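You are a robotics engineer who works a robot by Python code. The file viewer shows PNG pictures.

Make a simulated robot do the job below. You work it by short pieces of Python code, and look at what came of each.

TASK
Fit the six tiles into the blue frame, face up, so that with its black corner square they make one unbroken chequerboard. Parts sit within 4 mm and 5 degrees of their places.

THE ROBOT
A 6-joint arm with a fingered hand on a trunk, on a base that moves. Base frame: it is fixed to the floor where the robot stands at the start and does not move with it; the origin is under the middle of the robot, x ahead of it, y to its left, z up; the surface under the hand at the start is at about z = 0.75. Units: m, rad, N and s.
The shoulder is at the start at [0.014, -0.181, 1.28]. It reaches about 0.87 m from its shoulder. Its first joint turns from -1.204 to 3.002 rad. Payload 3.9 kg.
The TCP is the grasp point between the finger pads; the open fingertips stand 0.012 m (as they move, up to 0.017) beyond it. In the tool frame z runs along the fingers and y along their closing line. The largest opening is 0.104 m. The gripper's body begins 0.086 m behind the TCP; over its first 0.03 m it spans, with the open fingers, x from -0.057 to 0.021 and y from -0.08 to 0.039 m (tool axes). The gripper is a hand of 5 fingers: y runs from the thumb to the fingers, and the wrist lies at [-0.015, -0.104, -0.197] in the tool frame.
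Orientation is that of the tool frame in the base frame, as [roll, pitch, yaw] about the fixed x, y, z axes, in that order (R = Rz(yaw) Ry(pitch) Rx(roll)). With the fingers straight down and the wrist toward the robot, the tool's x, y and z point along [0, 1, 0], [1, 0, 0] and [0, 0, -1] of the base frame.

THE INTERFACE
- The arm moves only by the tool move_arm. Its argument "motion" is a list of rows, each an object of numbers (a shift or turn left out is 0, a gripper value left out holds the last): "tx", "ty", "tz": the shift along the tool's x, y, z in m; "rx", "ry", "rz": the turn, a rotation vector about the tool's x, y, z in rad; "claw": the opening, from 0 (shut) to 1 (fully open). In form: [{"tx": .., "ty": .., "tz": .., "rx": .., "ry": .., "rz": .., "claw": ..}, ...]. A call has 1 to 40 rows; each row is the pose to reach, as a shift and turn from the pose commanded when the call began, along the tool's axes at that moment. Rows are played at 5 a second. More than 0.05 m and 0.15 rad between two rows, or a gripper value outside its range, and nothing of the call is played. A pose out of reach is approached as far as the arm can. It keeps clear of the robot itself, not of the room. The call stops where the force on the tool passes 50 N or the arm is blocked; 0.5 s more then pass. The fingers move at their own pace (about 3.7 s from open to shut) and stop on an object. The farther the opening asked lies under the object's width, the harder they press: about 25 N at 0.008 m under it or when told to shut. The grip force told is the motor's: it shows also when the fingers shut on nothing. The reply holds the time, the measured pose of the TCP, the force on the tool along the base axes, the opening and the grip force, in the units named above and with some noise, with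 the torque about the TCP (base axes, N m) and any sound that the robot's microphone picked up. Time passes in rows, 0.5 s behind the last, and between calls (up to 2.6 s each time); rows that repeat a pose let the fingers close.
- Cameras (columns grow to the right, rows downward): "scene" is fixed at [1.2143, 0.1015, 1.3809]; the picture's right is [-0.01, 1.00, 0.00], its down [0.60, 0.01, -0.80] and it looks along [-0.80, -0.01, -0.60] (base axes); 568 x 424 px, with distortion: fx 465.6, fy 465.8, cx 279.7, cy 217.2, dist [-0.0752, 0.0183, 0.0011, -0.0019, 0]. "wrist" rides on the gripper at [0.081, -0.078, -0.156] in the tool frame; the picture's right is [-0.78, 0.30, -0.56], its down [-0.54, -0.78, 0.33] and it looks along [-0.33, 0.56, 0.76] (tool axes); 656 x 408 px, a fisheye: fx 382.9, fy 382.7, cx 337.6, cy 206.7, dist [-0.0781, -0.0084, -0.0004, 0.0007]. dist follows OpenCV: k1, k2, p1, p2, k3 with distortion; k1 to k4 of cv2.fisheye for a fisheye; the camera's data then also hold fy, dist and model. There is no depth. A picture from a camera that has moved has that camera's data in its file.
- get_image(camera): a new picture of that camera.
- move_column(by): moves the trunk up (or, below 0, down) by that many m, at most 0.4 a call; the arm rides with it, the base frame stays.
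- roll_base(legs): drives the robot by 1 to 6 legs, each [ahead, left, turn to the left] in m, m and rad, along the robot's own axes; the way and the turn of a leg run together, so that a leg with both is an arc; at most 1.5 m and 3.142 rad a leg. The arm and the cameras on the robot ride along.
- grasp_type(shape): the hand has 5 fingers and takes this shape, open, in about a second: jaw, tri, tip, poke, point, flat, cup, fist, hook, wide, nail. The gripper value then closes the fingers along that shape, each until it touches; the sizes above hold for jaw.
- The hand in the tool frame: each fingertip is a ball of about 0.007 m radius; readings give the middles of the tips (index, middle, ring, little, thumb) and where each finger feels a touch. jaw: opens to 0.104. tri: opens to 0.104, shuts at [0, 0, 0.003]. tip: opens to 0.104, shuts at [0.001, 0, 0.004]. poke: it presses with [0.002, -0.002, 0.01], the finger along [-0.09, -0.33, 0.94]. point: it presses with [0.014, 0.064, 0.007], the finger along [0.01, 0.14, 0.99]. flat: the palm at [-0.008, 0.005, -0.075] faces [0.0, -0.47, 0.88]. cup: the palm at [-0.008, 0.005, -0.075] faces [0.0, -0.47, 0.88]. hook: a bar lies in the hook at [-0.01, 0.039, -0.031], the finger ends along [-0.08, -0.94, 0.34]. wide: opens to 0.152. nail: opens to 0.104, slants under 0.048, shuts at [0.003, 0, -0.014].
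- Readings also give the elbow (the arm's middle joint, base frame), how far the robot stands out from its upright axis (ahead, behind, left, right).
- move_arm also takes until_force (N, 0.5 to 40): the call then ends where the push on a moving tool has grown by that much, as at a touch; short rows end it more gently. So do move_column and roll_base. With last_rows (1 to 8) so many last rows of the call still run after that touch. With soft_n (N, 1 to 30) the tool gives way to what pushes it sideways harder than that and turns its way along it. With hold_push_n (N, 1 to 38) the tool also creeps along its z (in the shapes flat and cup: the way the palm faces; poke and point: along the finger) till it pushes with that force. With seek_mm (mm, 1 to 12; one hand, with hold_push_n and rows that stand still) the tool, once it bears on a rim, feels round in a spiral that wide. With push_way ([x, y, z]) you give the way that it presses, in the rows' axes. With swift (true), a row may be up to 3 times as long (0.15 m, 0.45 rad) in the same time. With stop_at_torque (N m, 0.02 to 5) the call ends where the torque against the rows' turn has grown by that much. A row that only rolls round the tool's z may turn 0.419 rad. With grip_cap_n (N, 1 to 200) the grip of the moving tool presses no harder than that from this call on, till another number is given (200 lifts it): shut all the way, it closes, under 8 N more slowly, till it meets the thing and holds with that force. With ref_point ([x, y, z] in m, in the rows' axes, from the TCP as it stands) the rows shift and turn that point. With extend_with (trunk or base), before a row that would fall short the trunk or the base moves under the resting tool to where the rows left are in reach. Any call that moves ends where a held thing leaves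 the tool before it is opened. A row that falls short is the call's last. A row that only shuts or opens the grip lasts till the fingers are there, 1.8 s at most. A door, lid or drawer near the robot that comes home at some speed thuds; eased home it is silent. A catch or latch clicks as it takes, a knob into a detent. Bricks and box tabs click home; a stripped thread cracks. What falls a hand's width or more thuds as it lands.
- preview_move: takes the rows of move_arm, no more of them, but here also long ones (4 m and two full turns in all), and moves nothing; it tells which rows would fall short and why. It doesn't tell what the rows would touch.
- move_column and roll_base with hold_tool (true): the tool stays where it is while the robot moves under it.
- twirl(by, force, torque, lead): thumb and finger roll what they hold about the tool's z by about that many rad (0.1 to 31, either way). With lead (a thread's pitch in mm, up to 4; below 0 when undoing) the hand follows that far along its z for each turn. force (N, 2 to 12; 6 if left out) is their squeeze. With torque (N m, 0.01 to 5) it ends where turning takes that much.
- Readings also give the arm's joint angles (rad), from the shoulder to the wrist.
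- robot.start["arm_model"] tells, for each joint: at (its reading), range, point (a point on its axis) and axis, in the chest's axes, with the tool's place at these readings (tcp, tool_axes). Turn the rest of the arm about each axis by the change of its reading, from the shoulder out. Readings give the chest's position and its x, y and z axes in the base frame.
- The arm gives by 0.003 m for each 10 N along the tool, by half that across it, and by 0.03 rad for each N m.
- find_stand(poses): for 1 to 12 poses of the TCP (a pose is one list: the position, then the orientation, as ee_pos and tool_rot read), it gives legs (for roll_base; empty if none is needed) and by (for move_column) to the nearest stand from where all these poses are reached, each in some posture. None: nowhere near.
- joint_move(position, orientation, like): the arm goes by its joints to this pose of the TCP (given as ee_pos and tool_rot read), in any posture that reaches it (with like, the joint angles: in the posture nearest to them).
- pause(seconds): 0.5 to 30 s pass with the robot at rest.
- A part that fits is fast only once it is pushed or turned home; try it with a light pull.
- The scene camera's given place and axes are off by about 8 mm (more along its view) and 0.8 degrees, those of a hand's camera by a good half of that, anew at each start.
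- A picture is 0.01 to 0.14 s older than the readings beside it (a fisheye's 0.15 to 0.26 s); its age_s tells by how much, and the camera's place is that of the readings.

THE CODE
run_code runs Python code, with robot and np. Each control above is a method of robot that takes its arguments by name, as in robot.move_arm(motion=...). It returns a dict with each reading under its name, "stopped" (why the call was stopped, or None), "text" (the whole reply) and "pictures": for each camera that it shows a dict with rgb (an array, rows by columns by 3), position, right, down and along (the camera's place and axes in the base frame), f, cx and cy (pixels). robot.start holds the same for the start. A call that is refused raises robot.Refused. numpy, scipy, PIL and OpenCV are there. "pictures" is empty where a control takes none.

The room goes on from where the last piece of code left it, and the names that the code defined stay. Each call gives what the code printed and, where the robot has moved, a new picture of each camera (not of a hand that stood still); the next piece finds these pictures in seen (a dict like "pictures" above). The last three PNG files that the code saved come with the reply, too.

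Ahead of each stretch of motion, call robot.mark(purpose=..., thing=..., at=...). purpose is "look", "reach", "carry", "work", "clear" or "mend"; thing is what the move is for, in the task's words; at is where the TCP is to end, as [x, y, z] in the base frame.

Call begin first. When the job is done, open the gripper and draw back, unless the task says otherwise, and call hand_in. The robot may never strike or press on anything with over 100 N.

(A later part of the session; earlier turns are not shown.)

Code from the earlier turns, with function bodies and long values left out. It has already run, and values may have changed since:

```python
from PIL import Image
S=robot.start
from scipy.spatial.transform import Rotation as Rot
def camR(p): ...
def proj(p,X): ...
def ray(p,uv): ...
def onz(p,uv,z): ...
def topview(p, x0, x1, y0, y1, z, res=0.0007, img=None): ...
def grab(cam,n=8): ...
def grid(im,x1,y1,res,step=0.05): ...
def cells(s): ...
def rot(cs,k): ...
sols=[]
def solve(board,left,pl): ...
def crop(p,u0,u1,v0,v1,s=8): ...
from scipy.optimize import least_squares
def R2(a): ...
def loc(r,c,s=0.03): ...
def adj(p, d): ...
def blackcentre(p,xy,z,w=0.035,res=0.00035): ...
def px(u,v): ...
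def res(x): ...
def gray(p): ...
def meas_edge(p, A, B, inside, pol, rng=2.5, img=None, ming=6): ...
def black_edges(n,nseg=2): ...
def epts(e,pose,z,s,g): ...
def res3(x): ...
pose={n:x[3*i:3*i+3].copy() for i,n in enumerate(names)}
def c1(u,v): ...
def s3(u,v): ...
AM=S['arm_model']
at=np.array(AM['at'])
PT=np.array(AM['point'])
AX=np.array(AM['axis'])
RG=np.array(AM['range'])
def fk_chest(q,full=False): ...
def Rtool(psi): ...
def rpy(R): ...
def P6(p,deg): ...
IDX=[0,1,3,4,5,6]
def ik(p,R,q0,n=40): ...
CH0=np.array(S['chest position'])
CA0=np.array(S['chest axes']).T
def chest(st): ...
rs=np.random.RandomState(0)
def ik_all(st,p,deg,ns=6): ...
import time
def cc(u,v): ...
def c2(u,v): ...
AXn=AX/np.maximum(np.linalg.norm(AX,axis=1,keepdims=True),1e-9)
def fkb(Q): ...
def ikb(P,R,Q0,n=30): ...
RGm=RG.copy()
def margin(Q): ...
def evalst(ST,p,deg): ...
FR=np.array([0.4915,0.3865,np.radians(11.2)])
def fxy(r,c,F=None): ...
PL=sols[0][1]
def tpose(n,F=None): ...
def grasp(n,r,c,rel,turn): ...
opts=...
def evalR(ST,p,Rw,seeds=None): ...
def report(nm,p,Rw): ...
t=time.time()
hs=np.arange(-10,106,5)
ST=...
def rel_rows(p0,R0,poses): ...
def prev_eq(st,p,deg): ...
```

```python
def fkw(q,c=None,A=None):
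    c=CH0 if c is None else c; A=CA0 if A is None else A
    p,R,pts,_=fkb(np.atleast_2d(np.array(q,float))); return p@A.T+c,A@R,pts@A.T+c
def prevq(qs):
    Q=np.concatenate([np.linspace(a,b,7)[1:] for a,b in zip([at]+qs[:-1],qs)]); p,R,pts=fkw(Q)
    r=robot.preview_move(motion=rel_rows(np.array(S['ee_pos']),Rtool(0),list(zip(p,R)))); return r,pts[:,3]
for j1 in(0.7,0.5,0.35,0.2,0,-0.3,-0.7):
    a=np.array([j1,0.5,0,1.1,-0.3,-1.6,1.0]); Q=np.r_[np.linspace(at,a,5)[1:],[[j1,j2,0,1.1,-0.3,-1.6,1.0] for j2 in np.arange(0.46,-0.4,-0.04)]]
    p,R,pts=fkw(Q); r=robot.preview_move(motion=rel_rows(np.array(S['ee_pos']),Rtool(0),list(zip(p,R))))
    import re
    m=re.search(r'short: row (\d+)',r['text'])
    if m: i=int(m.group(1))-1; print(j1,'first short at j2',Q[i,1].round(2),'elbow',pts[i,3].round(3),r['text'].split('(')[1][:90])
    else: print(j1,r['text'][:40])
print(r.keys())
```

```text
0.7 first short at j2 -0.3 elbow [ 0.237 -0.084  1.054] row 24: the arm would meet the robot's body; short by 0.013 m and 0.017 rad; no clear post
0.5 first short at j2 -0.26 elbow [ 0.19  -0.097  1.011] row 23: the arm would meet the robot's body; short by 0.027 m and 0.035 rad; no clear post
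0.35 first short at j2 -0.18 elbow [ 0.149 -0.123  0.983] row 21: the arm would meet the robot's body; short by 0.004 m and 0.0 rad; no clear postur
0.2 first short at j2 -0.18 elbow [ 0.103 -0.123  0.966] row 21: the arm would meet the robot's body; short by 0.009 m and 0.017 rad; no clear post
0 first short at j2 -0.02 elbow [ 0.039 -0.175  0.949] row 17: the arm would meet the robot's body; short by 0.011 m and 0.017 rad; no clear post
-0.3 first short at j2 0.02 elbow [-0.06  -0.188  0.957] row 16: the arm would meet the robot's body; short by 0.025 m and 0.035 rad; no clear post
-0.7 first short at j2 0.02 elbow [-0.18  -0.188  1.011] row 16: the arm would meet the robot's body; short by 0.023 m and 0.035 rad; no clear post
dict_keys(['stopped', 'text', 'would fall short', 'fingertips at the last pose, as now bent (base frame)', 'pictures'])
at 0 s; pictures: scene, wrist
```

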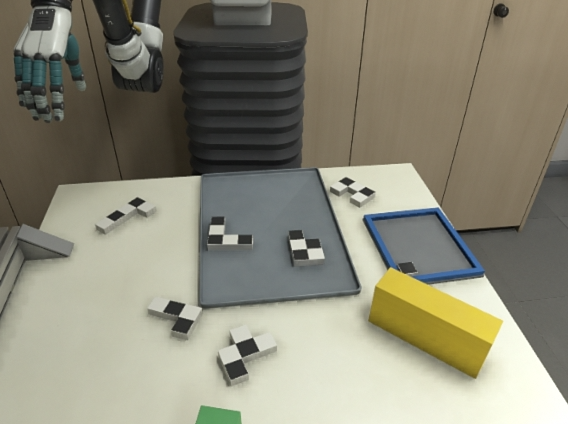

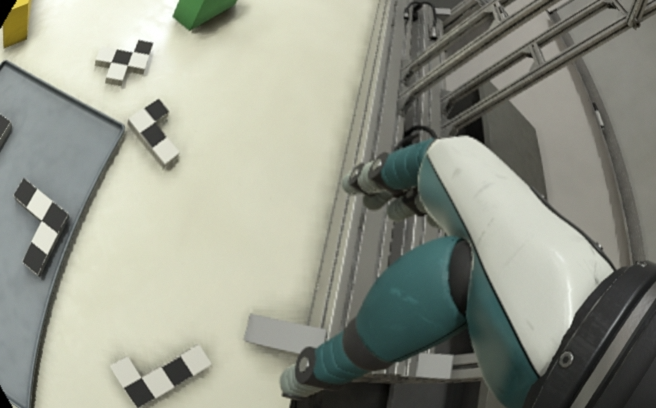

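```python
g,pk,a,pl,b=grasp(*opts[0])
robot.mark(purpose='reach',thing='F-shaped tile',at=[float(pk[0]),float(pk[1]),0.765])
r=robot.grasp_type(shape='tip'); print(r['text']); last=r
```

```text
time: 0.9
ee_pos: [0.4934, -0.2519, 1.0657]
tool_rot: [-3.14, 0.0, 1.571]
contact_force: [0.3, -0.2, -0.8]
torque: [0.0, -0.01, 0.0]
finger_gap: 0.103
grasp_force: 0.2
shape: tip
fingertips: [[0.0002, 0.0587, 0.0025], [-0.0091, -0.0037, -0.0426], [-0.0253, -0.0079, -0.0521], [-0.037, -0.0082, -0.0548], [-0.0003, -0.0587, 0.0021]]
joint angles: [0.562, 0.103, 0.0, 2.084, 0.112, -1.983, 0.054]
elbow: [0.2091, -0.217, 1.015]
trunk travel left (down, up): [-0.383, 0.075]
robot x, y, heading: [0.0007, 0.0005, -0.005]
stands out: [0.561, 0.303, 0.284, 0.314]
chest position: [-0.0244, -0.0035, 1.2801]
chest axes: [[0.9999, 0.0, -0.017], [0.0, 1.0, 0.0022], [0.017, -0.0022, 0.9999]]
at 1 s; pictures: scene, wrist
```

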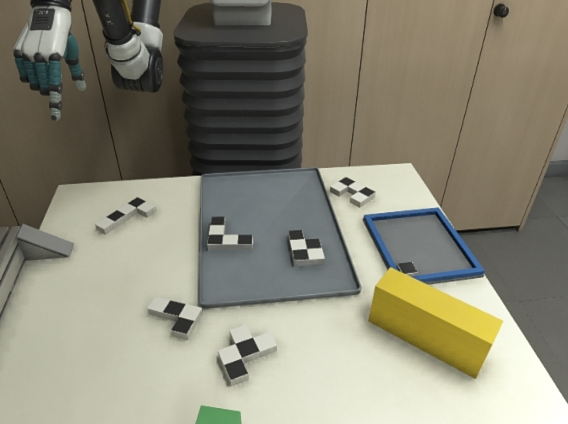

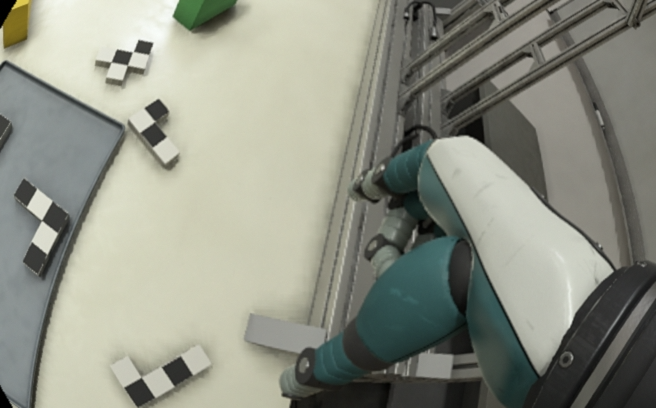

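```python
def Rt(deg,tilt=0): # tilt>0: wrist leans toward tool -x
    return Rtool(np.radians(deg))@Rot.from_euler('y',tilt,degrees=True).as_matrix()
def elclear(Q):
    e=fkb(Q)[2][:,3]@CA0.T+CH0
    d=np.maximum(np.abs(e[:,:2]-[-0.035,0])-[0.185-0.07,0.158-0.07],0)
    dh=np.linalg.norm(d,axis=1)-0.07; dz=e[:,2]-1.05
    return np.where(dz>0,np.hypot(np.maximum(dh,0),dz),dh)
def margin(Q): return np.minimum(np.minimum(Q-RGm[:,0],RGm[:,1]-Q)[:,IDX].min(1),(elclear(Q)-0.03)*8)
print(Rt(0,15)@[0,0,-1],Rt(0)[:,0])
hs=np.arange(-10,116,5)
for sy,tz in((0,0.06),(0.06,0.06)):
    print('--- shift',sy,'trunk',tz,'\n'+' '*18+''.join('%3d'%h for h in hs))
    ST=[(0.015-0.14*sy,sy,h,tz) for h in hs]
    for o in [opts[i] for i in(1,3,7)]:
        g,pk,a,pl,b=grasp(*o)
        for tl in(0,10,18):
            for nm,p,d in(('pk',pk,a),('pl',pl,b)):
                m,Q,el=evalR(ST,np.r_[p,0.768],Rt(d,tl)); m2,_,_=evalR(ST,np.r_[p,0.80],Rt(d,tl)); m=np.minimum(m,m2)
                print('%3s t%3d %2s %5.0f '%(o[0],tl,nm,d)+''.join('  .' if v<0 else '%3d'%(v*100) for v in m))
```

```text
[ 0.         -0.25881905  0.96592583] [0. 1. 0.]
--- shift 0 trunk 0.06 
                  -10 -5  0  5 10 15 20 25 30 35 40 45 50 55 60 65 70 75 80 85 90 95100105110115
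  P t  0 pk   -83   .  .  .  .  .  .  .  .  .  .  . 12 19 13  8  3  .  .  .  .  .  .  .  2  .  .
  P t  0 pl    11   .  .  .  .  .  .  .  .  .  .  .  .  .  .  .  .  . 13 30 44 55 65 73 79 81 60
  P t 10 pk   -83   .  .  .  .  .  .  .  .  .  . 15 11  8  9 15 10  6  2  0  0  .  .  4 16  3  .
  P t 10 pl    11   .  .  .  .  .  .  .  .  .  .  .  .  .  .  .  . 20 36 48 59 68 76 83 85 66 46
  P t 18 pk   -83   .  .  .  .  .  .  .  .  .  7  0  .  .  .  3 17 13  8  5  0  .  .  9 23 15  .
  P t 18 pl    11   .  .  .  .  .  .  .  .  .  .  .  .  .  .  . 16 32 46 56 65 73 80 85 76 58 39
 L5 t  0 pk  -123   .  .  .  .  .  2  .  .  .  .  .  .  .  2  7  .  .  .  .  .  .  .  .  .  .  .
 L5 t  0 pl   101   .  .  .  .  .  .  .  .  .  .  .  .  .  .  . 32 50 63 73 82 90 96 88 68 47 31
 L5 t 10 pk  -123   .  .  .  .  .  .  8  3  0  .  .  .  .  8 18  3  .  .  .  .  .  .  .  .  .  .
 L5 t 10 pl   101   .  .  .  .  .  .  .  .  .  .  .  .  .  .  .  .  . 38 54 65 74 82 87 75 54 42
 L5 t 18 pk  -123   .  .  .  .  .  .  . 13  8  5  2  .  .  9 22 13  2  .  .  .  .  .  .  .  .  .
 L5 t 18 pl   101   .  .  .  .  .  .  .  .  .  .  .  .  .  .  .  .  .  .  . 40 53 62 68 72 65 46
  U t  0 pk   -45   .  .  .  .  .  .  .  .  .  .  .  .  .  .  .  .  .  .  .  .  .  .  .  .  .  .
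  U t  0 pl   101   .  .  .  .  .  .  .  .  .  . 10 33 42 48 59 68 78 88 95 90 72 52 31  .  .  .
  U t 10 pk   -45   .  .  .  .  .  .  .  .  .  .  .  .  .  .  .  .  .  .  .  .  .  .  .  2  .  .
  U t 10 pl   101   .  .  .  .  .  .  .  .  .  .  .  . 13 40 56 68 78 87 94 98 80 59 39 25  .  .
  U t 18 pk   -45   .  .  .  .  .  .  .  .  .  .  .  .  .  .  .  .  .  .  .  .  .  .  .  .  6  5
  U t 18 pl   101   .  .  .  .  .  .  .  .  .  .  .  .  .  . 21 43 58 68 77 83 87 71 48 35 20  5
--- shift 0.06 trunk 0.06 
                  -10 -5  0  5 10 15 20 25 30 35 40 45 50 55 60 65 70 75 80 85 90 95100105110115
  P t  0 pk   -83   .  .  .  .  .  .  .  .  . 16 20 18 14  9  4  0  .  .  1  .  .  .  0  .  .  .
  P t  0 pl    11   .  .  .  .  .  .  .  .  .  .  .  .  .  . 11 29 43 54 64 73 79 78 79 71 51 28
  P t 10 pk   -83   .  .  .  .  .  .  .  2  7  .  .  .  0 13 13  8  5  3  4  .  .  1 13  .  .  .
  P t 10 pl    11   .  .  .  .  .  .  .  .  .  .  .  .  . 16 33 37 47 59 71 80 88 92 76 57 37 17
  P t 18 pk   -83   .  .  .  .  .  .  .  .  .  .  .  .  .  0 18 16 12  9  5  .  .  6 19  9  .  .
  P t 18 pl    11   .  .  .  .  .  .  .  .  .  .  .  . 10 27 28 35 48 63 74 82 91 83 67 49 31 13
 L5 t  0 pk  -123   .  .  .  6  9  4  0  .  .  4  .  .  .  0  .  .  .  .  .  .  .  .  .  .  .  .
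 L5 t  0 pl   101   .  .  .  .  .  .  .  .  .  .  .  . 22 40 48 57 66 75 85 96 95 78 59 38  .  .
 L5 t 10 pk  -123   .  .  .  .  8 15 10  7  6  7  .  .  0 10  .  .  .  .  .  .  .  .  .  .  .  .
 L5 t 10 pl   101   .  .  .  .  .  .  .  .  .  .  .  .  .  . 28 48 61 72 82 89 95 85 65 43 31  1
 L5 t 18 pk  -123   .  .  .  .  . 18 19 15 12  7  .  .  3 16  5  .  .  .  .  .  .  .  .  .  .  .
 L5 t 18 pl   101   .  .  .  .  .  .  .  .  .  .  .  .  .  .  .  . 35 51 63 72 79 84 75 57 39 24
  U t  0 pk   -45   .  .  .  .  .  .  .  .  .  .  .  .  .  .  .  .  .  .  .  .  .  .  .  .  .  .
  U t  0 pl   101   .  .  .  .  .  .  .  . 10 26 32 34 43 56 70 80 90 88 82 64 43 23  .  .  .  .
  U t 10 pk   -45   .  .  .  .  .  .  .  .  .  .  .  .  .  .  .  .  .  .  .  .  .  .  .  1  4  3
  U t 10 pl   101   .  .  .  .  .  .  .  .  .  .  8 38 55 64 73 81 91101 91 72 52 34 18  .  .  .
  U t 18 pk   -45   .  .  .  .  .  .  .  .  .  .  .  .  .  .  .  .  .  .  .  .  .  .  .  .  .  7
  U t 18 pl   101   .  .  .  .  .  .  .  .  .  .  .  . 16 42 57 69 78 85 91 83 64 39 32 14  .  .
at 1 s; pictures: none, as the robot has not moved
```

```python
hs=np.arange(20,116,5)
for sy,tz in((0.03,0.06),(0.03,0),(0.03,-0.06)):
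    print('--- shift',sy,'trunk',tz,'\n'+' '*18+''.join('%3d'%h for h in hs))
    ST=[(0.015-0.14*sy,sy,h,tz) for h in hs]
    for o,tls in ((('U',3,3.6,180,146),(0,-12,-25)),(('U',3,4,-90,-214),(0,15)),(('U',3,3.6,0,146),(0,15))):
        g,pk,a,pl,b=grasp(*o)
        for tl in tls:
            for nm,p,d in(('pk',pk,a),('pl',pl,b)):
                m,Q,el=evalR(ST,np.r_[p,0.768],Rt(d,tl)); m2,_,_=evalR(ST,np.r_[p,0.80],Rt(d,tl)); m=np.minimum(m,m2)
                print('%3s t%3d %2s %5.0f '%(o[0],tl,nm,d)+''.join('  .' if v<0 else '%3d'%(v*100) for v in m))
```

```text
--- shift 0.03 trunk 0.06 
                   20 25 30 35 40 45 50 55 60 65 70 75 80 85 90 95100105110115
  U t  0 pk    45   .  .  .  .  .  .  .  .  .  .  .  .  .  .  . 11 26 35 27 19
  U t  0 pl   191   .  .  .  .  .  .  .  .  .  .  .  .  . 20 27 37 46 57 61 41
  U t-12 pk    45   .  .  .  .  .  .  .  .  .  .  .  .  .  .  .  .  0 14 27 32
  U t-12 pl   191   .  .  .  .  .  .  .  .  .  .  .  . 28 36 46 56 64 58 42 19
  U t-25 pk    45   .  .  .  .  .  .  .  .  .  .  .  .  .  .  .  .  .  .  5 16
  U t-25 pl   191   .  .  .  .  .  .  .  .  .  .  . 35 41 45 46 43 36 24 15 22
  U t  0 pk   135   .  .  .  .  .  .  .  .  . 19 44 57 53 49 46 41 26 12  3  .
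  U t  0 pl   -79   .  .  .  .  .  .  .  .  .  .  . 12  6  1  .  .  1  .  .  .
  U t 15 pk   135   .  .  .  .  .  .  .  .  5 29 43 54 67 64 60 53 37 19  .  .
  U t 15 pl   -79   .  .  .  .  .  .  .  .  .  . 21 19 13  8  4  2  .  .  1 14
  U t  0 pk  -135   .  .  .  .  .  .  .  .  .  .  .  .  .  .  . 11 27 43 48 28
  U t  0 pl    11   .  .  .  .  .  .  .  .  .  . 11 32 53 70 68 67 65 48 31 13
  U t 15 pk  -135   .  .  .  .  .  .  0  .  .  .  .  .  .  .  .  .  . 10 25 42
  U t 15 pl    11   .  .  .  .  .  .  .  .  .  6 27 48 68 77 75 62 47 32 17  3
--- shift 0.03 trunk 0 
                   20 25 30 35 40 45 50 55 60 65 70 75 80 85 90 95100105110115
  U t  0 pk    45   .  .  .  .  .  .  .  .  .  .  .  .  .  .  . 15 27 25 18  8
  U t  0 pl   191   .  .  .  .  .  .  .  .  .  .  2  0  4 12 25 38 55 49  1  .
  U t-12 pk    45   .  .  .  .  .  .  .  .  .  .  .  .  .  .  .  .  0 19 28 25
  U t-12 pl   191   .  .  .  .  .  .  .  .  .  7  8 13 22 35 48 65 52  .  .  .
  U t-25 pk    45   .  .  .  .  .  .  .  .  .  .  .  .  .  .  .  .  .  .  8 24
  U t-25 pl   191   .  .  .  .  .  .  .  . 15 17 22 31 43 56 61 47  7  .  .  .
  U t  0 pk   135   .  .  .  .  .  .  .  .  . 24 43 38 34 30 28 15  .  .  .  .
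  U t  0 pl   -79   .  .  .  .  .  .  .  .  0  3  .  .  .  .  .  .  .  .  3  .
  U t 15 pk   135   .  .  .  .  .  .  .  .  7 22 34 49 49 45 41 25  .  .  .  .
  U t 15 pl   -79   .  .  .  .  .  .  . 11 18 12  6  0  .  .  .  .  .  . 15  .
  U t  0 pk  -135   .  .  .  .  .  .  .  .  .  .  .  .  .  .  . 11 33 43  .  .
  U t  0 pl    11   .  .  .  .  .  .  .  .  .  . 13 37 55 52 51 52 48  .  .  .
  U t 15 pk  -135   .  .  .  .  .  .  .  .  .  .  .  .  .  .  .  .  . 12 35 24
  U t 15 pl    11   .  .  .  .  .  .  .  .  .  7 32 58 69 64 60 47 21  .  .  .
--- shift 0.03 trunk -0.06 
                   20 25 30 35 40 45 50 55 60 65 70 75 80 85 90 95100105110115
  U t  0 pk    45   .  .  .  .  .  .  .  .  .  .  .  .  .  .  .  9  6  5  4  .
  U t  0 pl   191   .  .  .  .  .  .  .  .  .  .  .  .  .  9 26 47  .  .  .  .
  U t-12 pk    45   .  .  .  .  .  .  .  .  .  .  .  .  .  .  .  .  0 10  7  5
  U t-12 pl   191   .  .  .  .  .  .  .  .  .  .  .  6 19 36 57 14  .  .  .  .
  U t-25 pk    45   .  .  .  .  .  .  .  .  .  .  .  .  .  .  .  .  .  . 12 14
  U t-25 pl   191   .  .  .  .  .  .  2  0  2  8 17 30 45 64 44  .  .  .  .  .
  U t  0 pk   135   .  .  .  .  .  .  .  .  . 24 27 22 18 15  .  .  .  .  .  .
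  U t  0 pl   -79   .  .  .  .  .  .  .  .  .  .  .  .  .  .  .  .  .  .  .  .
  U t 15 pk   135   .  .  .  .  .  .  .  .  1 12 28 38 33 29  .  .  .  .  .  .
  U t 15 pl   -79   .  .  .  .  .  1  8  8  2  .  .  .  .  .  .  .  .  2  .  .
  U t  0 pk  -135   .  .  .  .  .  .  .  .  .  .  .  .  .  .  . 20 32  .  .  .
  U t  0 pl    11   .  .  .  .  .  .  .  .  .  . 15 41 37 34 35 39  .  .  .  .
  U t 15 pk  -135   .  .  .  .  .  .  .  .  .  .  .  .  .  .  .  .  . 28  .  .
  U t 15 pl    11   .  .  .  .  .  .  .  .  .  9 39 57 51 45 40  .  .  .  .  .
at 1 s; pictures: none, as the robot has not moved
```

```python
g,pk,a,pl,b=grasp(*opts[0])
robot.mark(purpose='reach',thing='F-shaped tile',at=[float(pk[0]),float(pk[1]),0.765])
r=robot.roll_base(legs=[[0.014,0.02,0],[0,0,float(np.radians(62))]]); print(r['text']); last=r
```

```text
time: 7.1
ee_pos: [0.5685, 0.0032, 1.0654]
tool_rot: [-3.14, -0.001, 2.012]
contact_force: [0.0, 0.1, 0.8]
torque: [0.0, -0.02, 0.0]
finger_gap: 0.1038
grasp_force: 0.0
shape: tip
fingertips: [[0.0006, 0.058, 0.0019], [-0.0088, -0.0034, -0.0464], [-0.025, -0.0069, -0.0553], [-0.0367, -0.0084, -0.0618], [-0.0003, -0.0602, 0.0018]]
joint angles: [0.562, 0.103, 0.0, 2.082, 0.112, -1.983, 0.054]
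elbow: [0.2968, -0.089, 1.0113]
trunk travel left (down, up): [-0.383, 0.075]
robot x, y, heading: [0.0165, 0.018, 0.439]
stands out: [0.561, 0.314, 0.284, 0.314]
chest position: [-0.0066, 0.0072, 1.2786]
chest axes: [[0.9044, 0.4264, -0.0171], [-0.4264, 0.9045, 0.0022], [0.0164, 0.0053, 0.9999]]
stops so far: 1
stopped in leg 2: the robot was blocked (the scanner: something stands in the base's way); the commanded pose is now the measured one
at 7 s; pictures: scene, wrist
```

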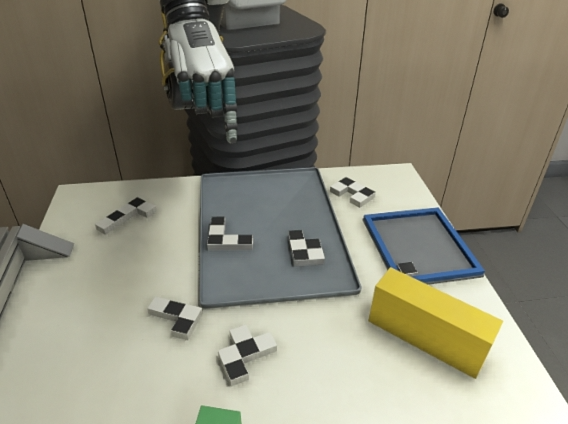

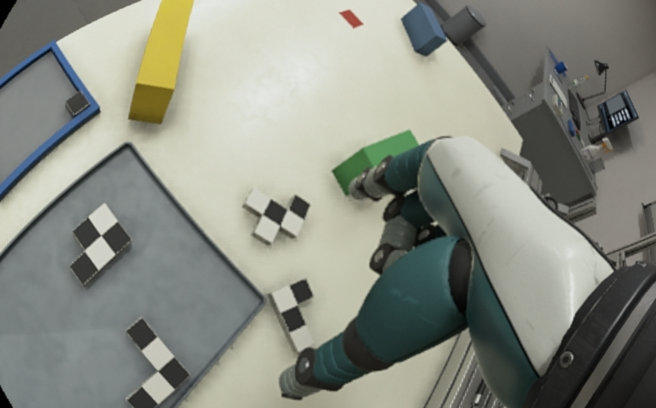

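```python
sc1=grab('scene',6); wr1=grab('wrist',8); st1=last
for nm,p,d in(('frame',(0.49,0.385,0.77),101),('frame',(0.49,0.385,0.77),11),('frame',(0.49,0.385,0.77),-79),('F',(0.745,0.05,0.765),-65),('U',(0.3,0.27,0.765),135),('U',(0.3,0.27,0.765),-45),('U',(0.3,0.27,0.765),45),('L5',(0.39,-0.235,0.765),-123),('P',(0.51,0.15,0.77),-83)):
    r=robot.find_stand(poses=[P6(p,d)]); print(nm,d,r['text'].replace('\n',' | '))
im=crop(sc1,140,360,0,190,6); Image.fromarray(np.clip((im/255.)**0.6*255*1.1,0,255).astype(np.uint8)).save('c2.png')
Image.fromarray(crop(wr1,0,656,0,408,2)).save('c1.png')
```

```text
frame 101 legs: [] | by: -0.3
frame 11 legs: [[0.0, 0.0, 1.047]] | by: -0.2
frame -79 legs: [[0.0, 0.0, 1.047]] | by: -0.2
F -65 legs: [[0.0, 0.0, 0.524]] | by: -0.3
U 135 legs: [[0.075, 0.225, 0.0]] | by: -0.2
U -45 legs: [[0.15, 0.525, 0.0]] | by: 0.0
U 45 legs: [[0.15, 0.525, 0.0]] | by: 0.0
L5 -123 legs: [] | by: -0.1
P -83 legs: [[0.075, 0.225, 0.0], [0.0, 0.0, -0.262]] | by: -0.1
at 7 s; pictures: scene, wrist, c2.png, c1.png
```

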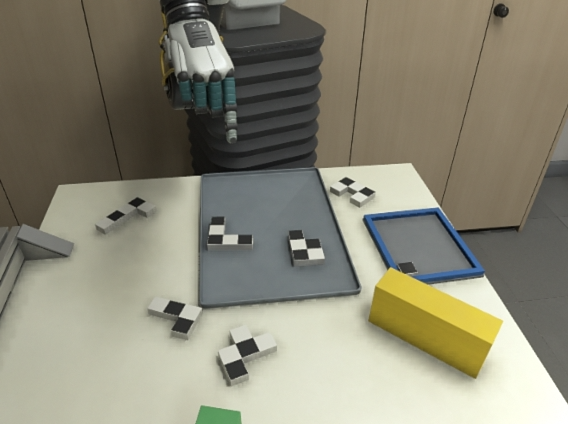

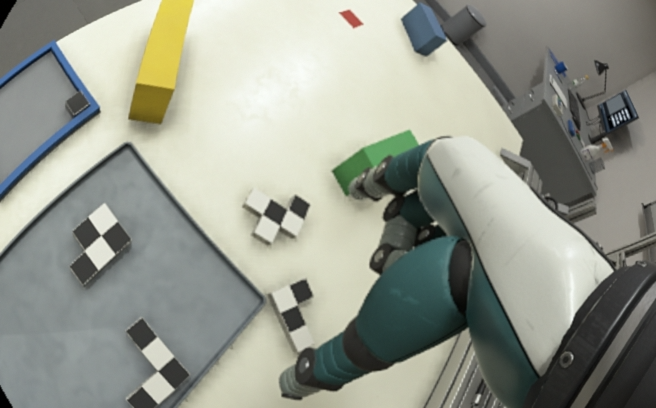

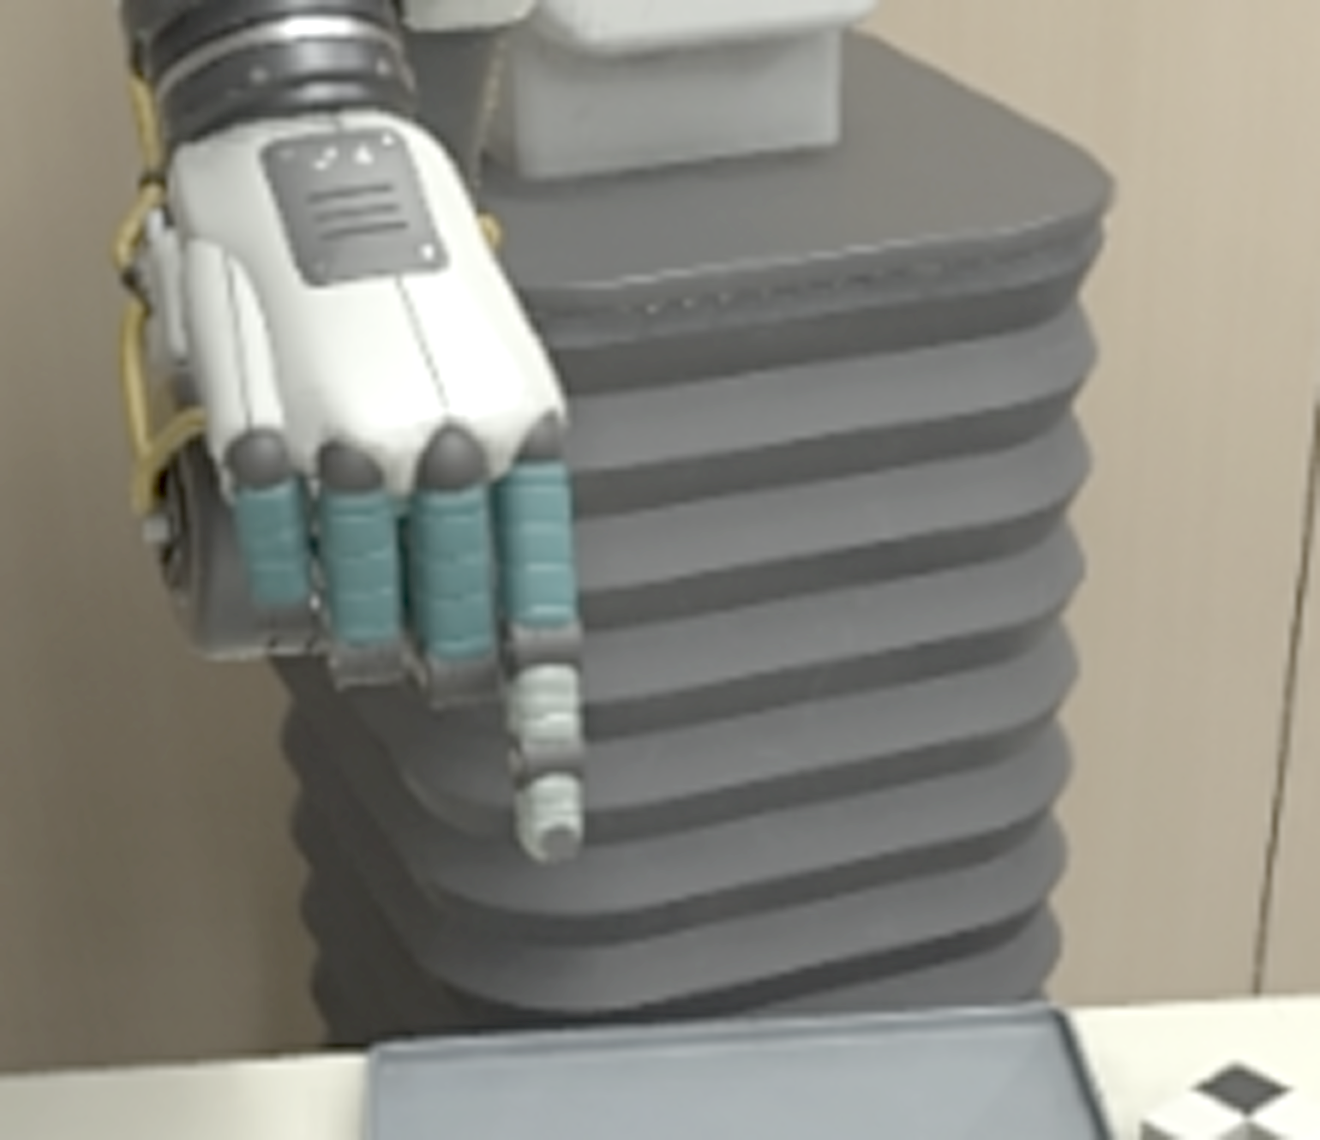

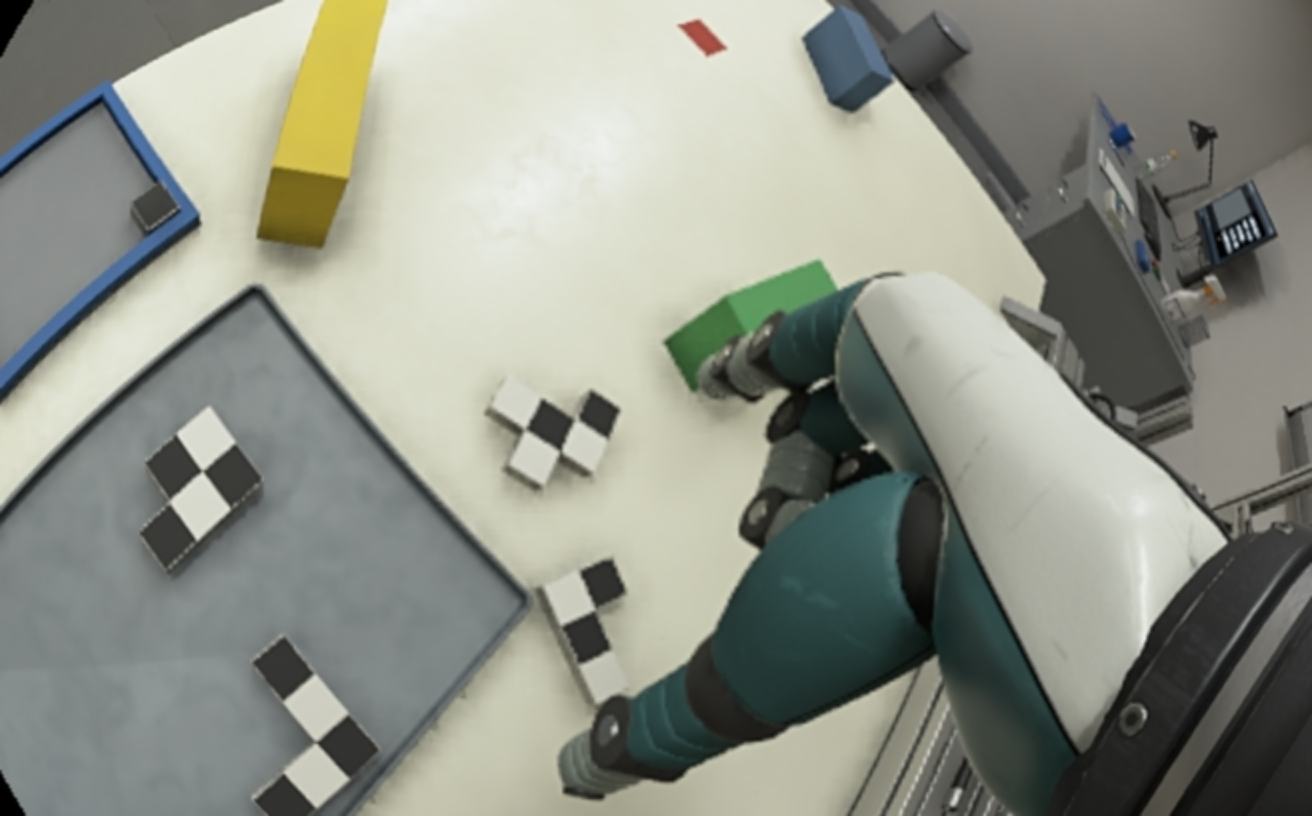

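```python
def state(r):
    return np.array(r['ee_pos']),Rot.from_euler('xyz',r['tool_rot']).as_matrix(),np.array(r['joint angles']),np.array(r['chest position']),np.array(r['chest axes']).T
p0,R0,q0,C,A=state(last)
CAMp=R0.T@(wr1['position']-p0); CAMR=camR(wr1)@R0   # rows: right,down,along in the tool frame
print(CAMp,CAMR.round(4))
nr=np.array([0.990,0.140,0])
keys=np.array([[0.41,-0.11,0.2],[-0.137,-0.368,0.25],[-0.25,-0.40,0.0],[0.34,-0.40,0.1]])
N=400000; Q=rs.uniform([-0.6,0.2,0,0.8,-1.5,-1.9,-1.8],[0.8,1.3,0,2.2,1.5,-0.4,1.8],(N,7))
p,R,pts=fkw(Q,C,A); cp=p+R@CAMp; ok=(p[:,2]>0.88)&(pts[:,3]@nr>-0.12)&(p@nr>-0.12)&(pts[:,5]@nr>-0.12)&(p[:,0]<0.3)&(pts[:,5,0]<0.3)&(elclear(Q)>0.05)
for k in keys:
    Y=np.einsum('ij,nkj,nk->ni',CAMR,R,k-cp); rr=np.hypot(Y[:,0],Y[:,1]); th=np.arctan2(rr,Y[:,2]); td=th*(1-0.078*th**2)
    u=337+383*td*Y[:,0]/rr; v=207+383*td*Y[:,1]/rr
    ok&=(th<1)&(u>20)&(u<340)&(v>15)&(v<395)&~((u>275)&(v>320))
    t=(0.72-cp[:,2])/(k[2]-cp[:,2]); ok&=((cp+t[:,None]*(k-cp))@nr<0.215)
i=np.nonzero(ok)[0]; c=np.linalg.norm((Q[i]-q0)*[2,2,0,1.5,1,1,1],axis=1); print(len(i))
for j in i[np.argsort(c)[:5]]: print(Q[j].round(2),p[j].round(3),cp[j].round(3),pts[j,3].round(2),pts[j,5].round(2),R[j][:,2].round(2))
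qlook=Q[i[np.argmin(c)]]
```

```text
[ 0.08029434 -0.0769743  -0.15579739] [[-0.7766  0.2963 -0.556 ]
 [-0.5348 -0.7765  0.3332]
 [-0.333   0.5561  0.7615]]
0
Traceback (most recent call last):
  File "code20", line 18, in <module>
    qlook=Q[i[np.argmin(c)]]
              ~~~~~~~~~^^^
ValueError: attempt to get argmin of an empty sequence
at 7 s; pictures: none, as the robot has not moved
```

```python
def camat(p,R):
    q={k:wr1[k] for k in('f','fy','cx','cy','dist','model')}; q['position']=p+R@CAMp; q['right'],q['down'],q['along']=CAMR@R.T; return q
keys=np.array([[0.38,-0.13,0.15],[-0.137,-0.368,0.25],[-0.25,-0.40,0.0],[0.34,-0.40,0.05]])
def lres(v):
    q=np.insert(v,2,0); p,R,pts=fkw(q,C,A); p,R,pts=p[0],R[0],pts[0]; cm=camat(p,R); uv=proj(cm,keys); cp=cm['position']
    t=(0.70-cp[2])/(keys[:,2]-cp[2]); h=lambda a:np.maximum(a,0)
    return np.r_[(v-q0[IDX])*[2,2,1.5,1,1,1]*0.3,h(25-uv[:,0])/10,h(uv[:,0]-335+h(uv[:,1]-280))/10,h(20-uv[:,1])/10,h(uv[:,1]-390)/10,h((cp+t[:,None]*(keys-cp))@nr-0.21)*100,h(0.9-p[2])*100,h(-0.1-np.array([p,pts[3],pts[5],cp])@nr)*100,h(0.15-margin(q[None]))*30]
best=None
for s in range(12):
    f=least_squares(lres,rs.uniform([-0.3,0.4,0.8,-1,-1.9,-1.8],[0.8,1.4,2.0,1,-0.6,1.8]))
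    if best is None or f.cost<best.cost: best=f
qlook=np.insert(best.x,2,0); p,R,pts=fkw(np.linspace(q0,qlook,6),C,A)
print(best.cost,qlook.round(2)); print(p.round(3)); print(pts[:,3].round(2),pts[:,5].round(2)); cm=camat(p[-1],R[-1]); print(cm['position'],proj(cm,keys).round())
```

```text
1.5612858398882428 [-0.97  1.38  0.    0.49  2.72 -1.71 -2.13]
[[ 0.566  0.004  1.066]
 [ 0.491 -0.087  0.853]
 [ 0.341 -0.231  0.741]
 [ 0.211 -0.371  0.746]
 [ 0.17  -0.489  0.812]
 [ 0.238 -0.598  0.898]]
[[ 0.3  -0.08  1.01]
 [ 0.25 -0.2   0.99]
 [ 0.2  -0.31  1.01]
 [ 0.17 -0.39  1.07]
 [ 0.17 -0.44  1.15]
 [ 0.21 -0.45  1.22]] [[ 0.48 -0.05  1.26]
 [ 0.54 -0.12  1.07]
 [ 0.49 -0.27  0.9 ]
 [ 0.39 -0.46  0.85]
 [ 0.3  -0.63  0.93]
 [ 0.29 -0.71  1.08]]
[ 0.20513896 -0.65530674  1.07782315] [[336. 199.]
 [131. 248.]
 [123. 283.]
 [315. 300.]]
at 7 s; pictures: none, as the robot has not moved
```

```python
keys=np.array([[0.33,-0.15,0.05],[-0.137,-0.368,0.2],[-0.25,-0.40,0.0],[0.34,-0.40,0.02]])
def lres(v):
    q=np.insert(v,2,0); p,R,pts=fkw(q,C,A); p,R,pts=p[0],R[0],pts[0]; cm=camat(p,R); uv=proj(cm,keys); cp=cm['position']
    t=(0.70-cp[2])/(keys[:,2]-cp[2]); h=lambda a:np.maximum(a,0)
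    return np.r_[(v-q0[IDX])*[2,2,1.5,1,1,1]*0.3,h(25-uv[:,0])/10,h(uv[:,0]-335+h(uv[:,1]-280))/10,h(20-uv[:,1])/10,h(uv[:,1]-390)/10,h((cp+t[:,None]*(keys-cp))@nr-0.19)*100,h(0.85-p[2])*100,h(-0.12-np.array([p,pts[3],pts[5],cp])@nr)*100,h(0.12-margin(q[None]))*30]
out=[]
for s in range(16):
    f=least_squares(lres,rs.uniform([-0.5,0.4,0.8,-1,-1.9,-1.8],[0.5,1.4,2.0,1,-0.6,1.8]),bounds=([-1,0.2,0.5,-1.7,-1.95,-2.2],[1,1.6,2.3,1.7,-0.3,2.2])); out.append(f)
out.sort(key=lambda f:f.cost); print([round(f.cost,2) for f in out]); best=out[0]
qlook=np.insert(best.x,2,0); p,R,pts=fkw(np.linspace(q0,qlook,6),C,A)
print(best.cost,qlook.round(2)); print(p.round(3)); print(pts[:,3].round(2),pts[:,5].round(2)); cm=camat(p[-1],R[-1]); print(cm['position'],proj(cm,keys).round())
```

```text
[np.float64(3.55), np.float64(3.55), np.float64(3.55), np.float64(3.55), np.float64(3.55), np.float64(3.55), np.float64(3.55), np.float64(3.55), np.float64(3.55), np.float64(3.55), np.float64(3.55), np.float64(6.83), np.float64(6.83), np.float64(19.62), np.float64(20.58), np.float64(130.61)]
3.553475914897245 [-0.58  0.2   0.    2.3  -0.2  -1.84 -0.89]
[[ 0.566  0.004  1.066]
 [ 0.524 -0.043  0.981]
 [ 0.468 -0.097  0.913]
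 [ 0.404 -0.154  0.866]
 [ 0.336 -0.211  0.838]
 [ 0.268 -0.266  0.83 ]]
[[ 0.3  -0.08  1.01]
 [ 0.24 -0.12  0.98]
 [ 0.18 -0.16  0.96]
 [ 0.11 -0.19  0.95]
 [ 0.05 -0.23  0.96]
 [-0.01 -0.26  0.99]] [[ 0.48 -0.05  1.26]
 [ 0.46 -0.07  1.19]
 [ 0.42 -0.08  1.13]
 [ 0.38 -0.11  1.08]
 [ 0.33 -0.13  1.05]
 [ 0.28 -0.15  1.02]]
[ 0.18536404 -0.16062268  0.96638747] [[339.  14.]
 [109.  28.]
 [105.  18.]
 [291.  97.]]
at 7 s; pictures: none, as the robot has not moved
```

```python
G=np.array([(x,y,z,d,tl) for x in np.arange(-0.05,0.26,0.05) for y in np.arange(-0.7,-0.34,0.05) for z in(0.87,0.92,0.98) for d in range(-20,100,15) for tl in(-25,-12,0,12)])
Rw=np.array([Rt(g[3],g[4]) for g in G]); Q,ok,pts=ikb((G[:,:3]-C)@A,A.T@Rw,[-0.5,0.9,0,1.4,0.7,-1.5,-0.3],40)
m=np.where(ok,margin(Q),-1); res_=[]
for i in np.nonzero(m>0.1)[0]:
    r_=lres(Q[i,IDX]); res_.append((np.sum(r_[6:]**2)+np.sum(r_[:6]**2),np.sum(r_[6:]**2),i))
res_.sort()
for c,v,i in res_[:6]:
    cm=camat(G[i,:3],Rw[i]); print(round(c,2),round(v,2),G[i].round(2),Q[i].round(2),cm['position'].round(2),proj(cm,keys).round().tolist(),(A@pts[i,3]+C).round(2))
```

```text
2.85 0.0 [ 0.25 -0.6   0.87 85.   12.  ] [-0.82  1.33  0.    0.49  2.57 -1.68 -2.42] [ 0.2  -0.67  1.04] [[288.0, 227.0], [107.0, 203.0], [84.0, 227.0], [264.0, 308.0]] [ 0.21 -0.44  1.2 ]
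at 7 s; pictures: none, as the robot has not moved
```

```python
def lres(v):
    q=np.insert(v,2,0); p,R,pts=fkw(q,C,A); p,R,pts=p[0],R[0],pts[0]; cm=camat(p,R); uv=proj(cm,keys); cp=cm['position']
    t=(0.72-cp[2])/(keys[:,2]-cp[2]); h=lambda a:np.maximum(a,0)
    return np.r_[(v-q0[IDX])*[2,1,1.5,1,1,1]*0.15,h(25-uv[:,0])/10,h(uv[:,0]-335+h(uv[:,1]-280))/10,h(35-uv[:,1])/10,h(uv[:,1]-390)/10,h((cp+t[:,None]*(keys-cp))@nr-0.2)*100,h(0.83-p[2])*200,h(-0.12-np.array([p,pts[3],pts[5],cp])@nr)*100,h(0.15-margin(q[None]))*30]
f=least_squares(lres,[-0.58,0.4,2.2,-0.2,-1.8,-0.89],bounds=([-1,0.38,0.5,-1.7,-1.95,-2.2],[1,0.9,2.35,1.7,-0.3,2.2]))
qlook=np.insert(f.x,2,0); p,R,pts=fkw(np.linspace(q0,qlook,6),C,A)
print(f.cost,qlook.round(2)); print(p.round(3)); print(pts[:,3].round(2),pts[:,5].round(2)); cm=camat(p[-1],R[-1]); print(cm['position'],proj(cm,keys).round(),R[-1].round(2))
print([( (p[i]+np.array(last['fingertips'])@R[i].T)[:,2].min().round(3)) for i in range(6)])
print(robot.preview_move(motion=rel_rows(p0,R0,list(zip(p[1:],R[1:]))))['text'])
```

```text
0.11539594936341507 [-0.65  0.38  0.    2.35  0.03 -1.82 -0.75]
[[ 0.566  0.004  1.066]
 [ 0.524 -0.049  0.98 ]
 [ 0.468 -0.106  0.913]
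 [ 0.405 -0.164  0.866]
 [ 0.337 -0.221  0.838]
 [ 0.27  -0.274  0.829]]
[[ 0.3  -0.08  1.01]
 [ 0.24 -0.13  0.98]
 [ 0.18 -0.18  0.96]
 [ 0.12 -0.23  0.96]
 [ 0.06 -0.28  0.98]
 [ 0.01 -0.32  1.02]] [[ 0.48 -0.05  1.26]
 [ 0.46 -0.07  1.19]
 [ 0.42 -0.1   1.13]
 [ 0.38 -0.12  1.08]
 [ 0.33 -0.15  1.05]
 [ 0.28 -0.17  1.03]]
[ 0.18984825 -0.17920182  0.97517257] [[335.  34.]
 [109.  43.]
 [104.  35.]
 [288. 118.]] [[-0.99  0.15 -0.07]
 [ 0.14  0.57 -0.81]
 [-0.09 -0.81 -0.58]]
[np.float64(1.064), np.float64(0.968), np.float64(0.891), np.float64(0.833), np.float64(0.797), np.float64(0.781)]
every row is in reach
fingertips at the last pose, as now bent (base frame): [[0.277, -0.242, 0.783], [0.28, -0.238, 0.861], [0.296, -0.236, 0.871], [0.308, -0.233, 0.877], [0.259, -0.309, 0.878]]
at 7 s; pictures: scene, wrist
```

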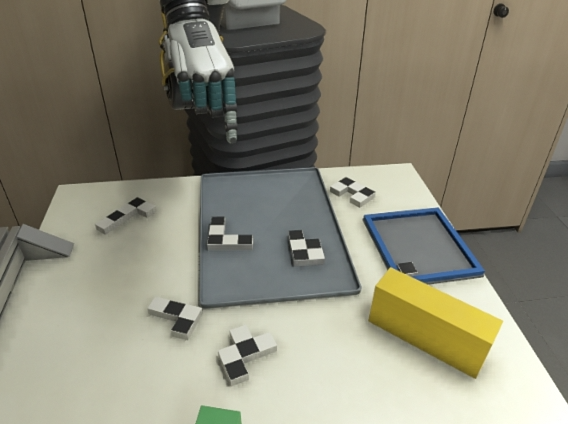

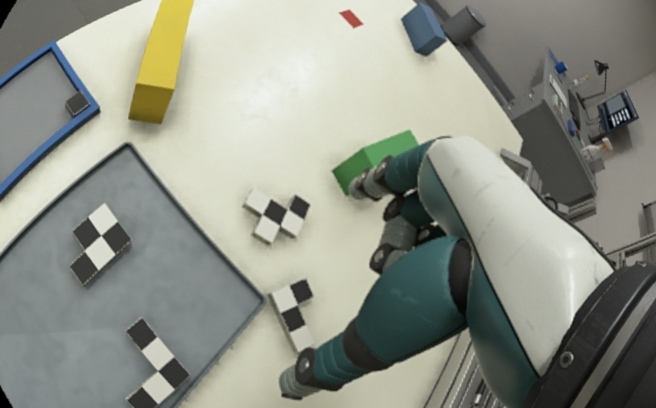

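```python
from scipy.spatial.transform import Slerp
def resample(P,R,dmax=0.042,amax=0.135,nmin=2):
    P=np.array(P); Rr=Rot.from_matrix(np.array(R))
    seg=np.maximum(np.linalg.norm(np.diff(P,axis=0),axis=1)/dmax,(Rr[:-1].inv()*Rr[1:]).magnitude()/amax)+1e-9
    s=np.r_[0,np.cumsum(seg)]; L=s[-1]; n=max(nmin,int(np.ceil(L+(1.8 if L>2 else 0.3))))
    w=np.ones(n)
    if n>=4: w[0]=w[-1]=0.35; w[1]=w[-2]=0.75
    t=np.minimum(np.cumsum(w)/w.sum()*L,L)
    return np.stack([np.interp(t,s,P[:,k]) for k in range(3)],1),Slerp(s,Rr)(t).as_matrix()
def brief(r):
    print('t',r['time'],'pos',r['ee_pos'],'rot',r['tool_rot'],'F',r['contact_force'],'gap',r['finger_gap'],'grip',r['grasp_force'],'q',r['joint angles'],'base',r['robot x, y, heading'],'trunk',r['trunk travel left (down, up)'],'tips',r['fingertips'][0],r['fingertips'][4],'stopped',r['stopped'])
    for l in r['text'].split('\n'):
        if l.split(':')[0] not in S and not l.startswith('stopped'): print('  ',l)
def play(P,R,claw=None,preview=False,**kw):
    global last
    p0,R0=state(last)[:2]
    cl=claw if isinstance(claw,(list,np.ndarray)) else [claw]*len(P)
    rows=rel_rows(p0,R0,list(zip(P,R,cl)))
    if preview: r=robot.preview_move(motion=rows); print(len(rows),'rows:',r['text'].split('\n')[0]); return r
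    last=robot.move_arm(motion=rows,**kw); brief(last); return last
p,R,pts=fkw(np.linspace(q0,qlook,40),C,A); u=np.linspace(0,1,40)[:,None]
p=p+(1-u)*(p0-p[0])+u*[0,0,0.018]
P_,R_=resample(p,R)
robot.mark(purpose='look',thing='what stands in the way of the base',at=P_[-1].tolist())
play(P_,R_)
wr2=grab('wrist',6)
im=crop(wr2,0,656,0,408,2); Image.fromarray(np.clip((im/255.)**0.6*255*1.1,0,255).astype(np.uint8)).save('c1.png')
```

```text
t 11.1 pos [0.2683, -0.2737, 0.8484] rot [-2.194, 0.085, 2.999] F [0.0, 0.4, -0.2] gap 0.1038 grip 0.0 q [-0.642, 0.398, 0.0, 2.416, 0.044, -1.887, -0.738] base [0.0165, 0.018, 0.439] trunk [-0.383, 0.075] tips [0.0006, 0.058, 0.0019] [-0.0003, -0.0602, 0.0018] stopped None
   joints allow a turn about the tool's z of: [0.873, -0.175]
   stops so far: 1
at 11 s; pictures: scene, wrist, c1.png
```

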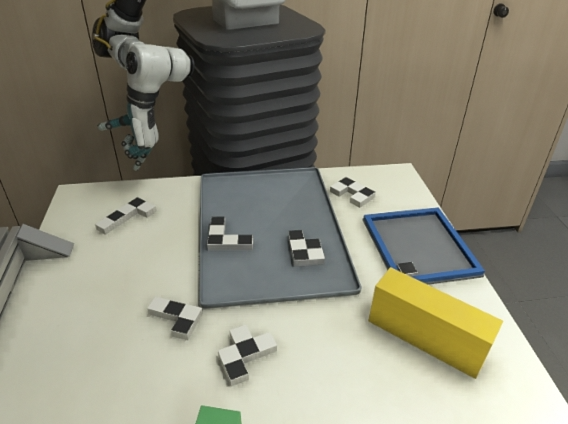

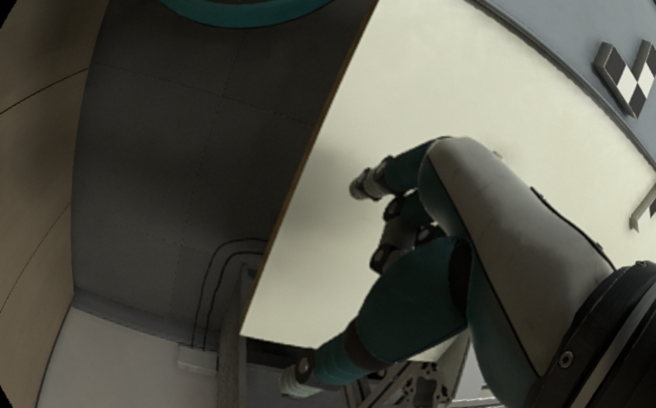

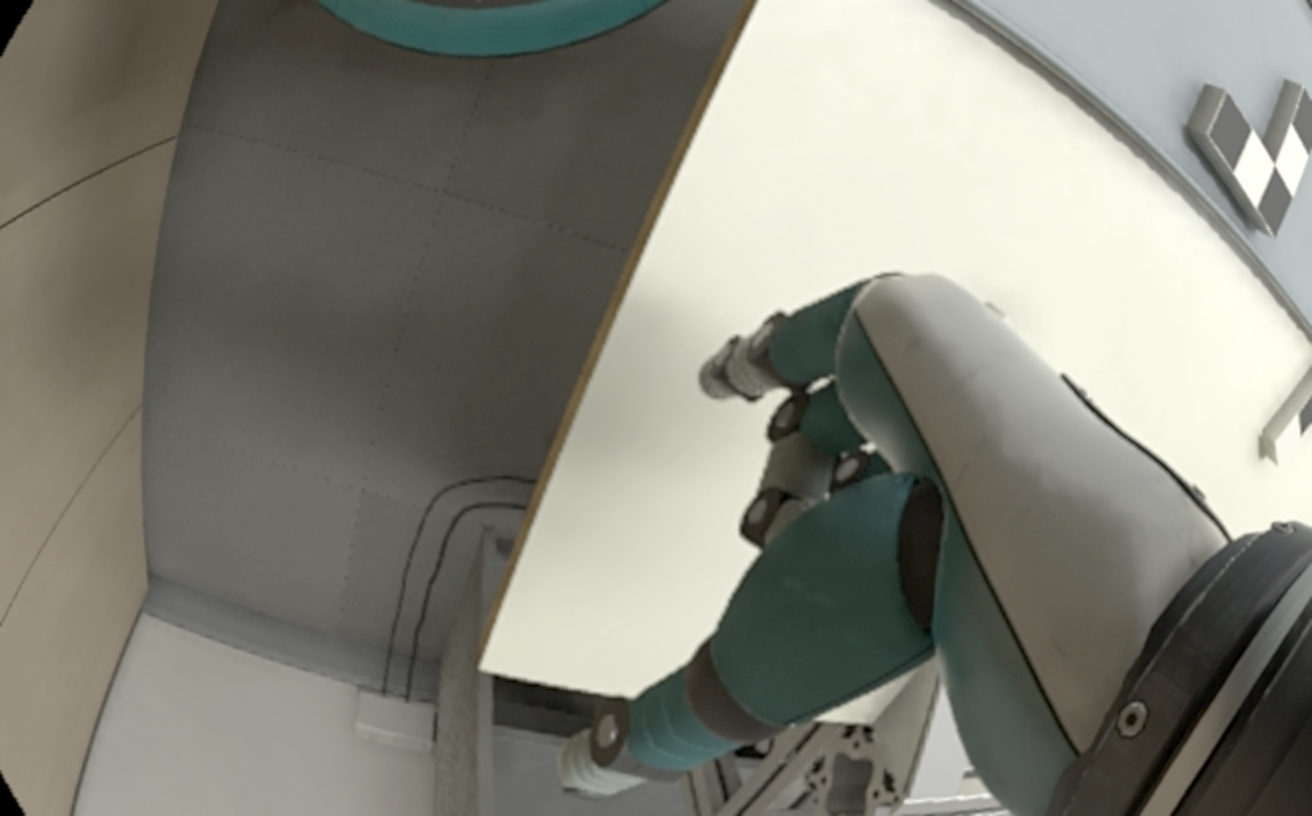

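```python
def w2(u,v): return [(u+.5)/2-.5,(v+.5)/2-.5]
tr_=np.array([-0.14,0.99,0])
for z in(0,0.05,0.08):
    X=onz(wr2,[w2(215,5),w2(178,135),w2(152,280),w2(141,410),w2(147,560)],z); print('cab',z,(X@nr).round(3),(X@tr_).round(3))
for z in(0.05,0.1,0.15,0.2,0.25):
    X=onz(wr2,[w2(320,2),w2(380,38),w2(480,57),w2(580,41),w2(665,2)],z)[:,:2]
    f=least_squares(lambda c:np.linalg.norm(X-c[:2],axis=1)-c[2],[0,0,0.3]); print('base',z,f.x.round(3))
X=onz(wr2,[w2(756,5),w2(640,265),w2(545,490),w2(482,668)],0.75); print('table',(X@nr).round(3),(X@tr_).round(3))
X=onz(wr2,[w2(745,5),w2(630,260),w2(535,485),w2(490,530)],0.0); print('floor seen to',(X@nr).round(3),(X@tr_).round(3))
im=topview(wr2,-0.6,0.8,-1.4,0.2,0.02,0.002); im=np.clip((im/255.)**0.5*255*1.2,0,255).astype(np.uint8)
Image.fromarray(grid(im,0.8,0.2,0.002,0.1)).save('t1.png')
```

```text
cab 0 [-0.34  -0.339 -0.341 -0.345 -0.342] [-0.274 -0.472 -0.703 -0.942 -1.289]
cab 0.05 [-0.315 -0.314 -0.315 -0.319 -0.316] [-0.271 -0.458 -0.678 -0.905 -1.234]
cab 0.08 [-0.3   -0.299 -0.3   -0.304 -0.301] [-0.269 -0.45  -0.663 -0.883 -1.202]
base 0.05 [-0.019  0.047  0.325]
base 0.1 [-0.008  0.035  0.307]
base 0.15 [0.003 0.023 0.29 ]
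base 0.2 [0.014 0.011 0.273]
base 0.25 [ 0.025 -0.001  0.256]
table [0.216 0.216 0.214 0.215] [-0.172 -0.27  -0.367 -0.476]
floor seen to [0.369 0.365 0.356 0.311] [-0.076 -0.465 -0.855 -0.964]
at 11 s; pictures: t1.png
```

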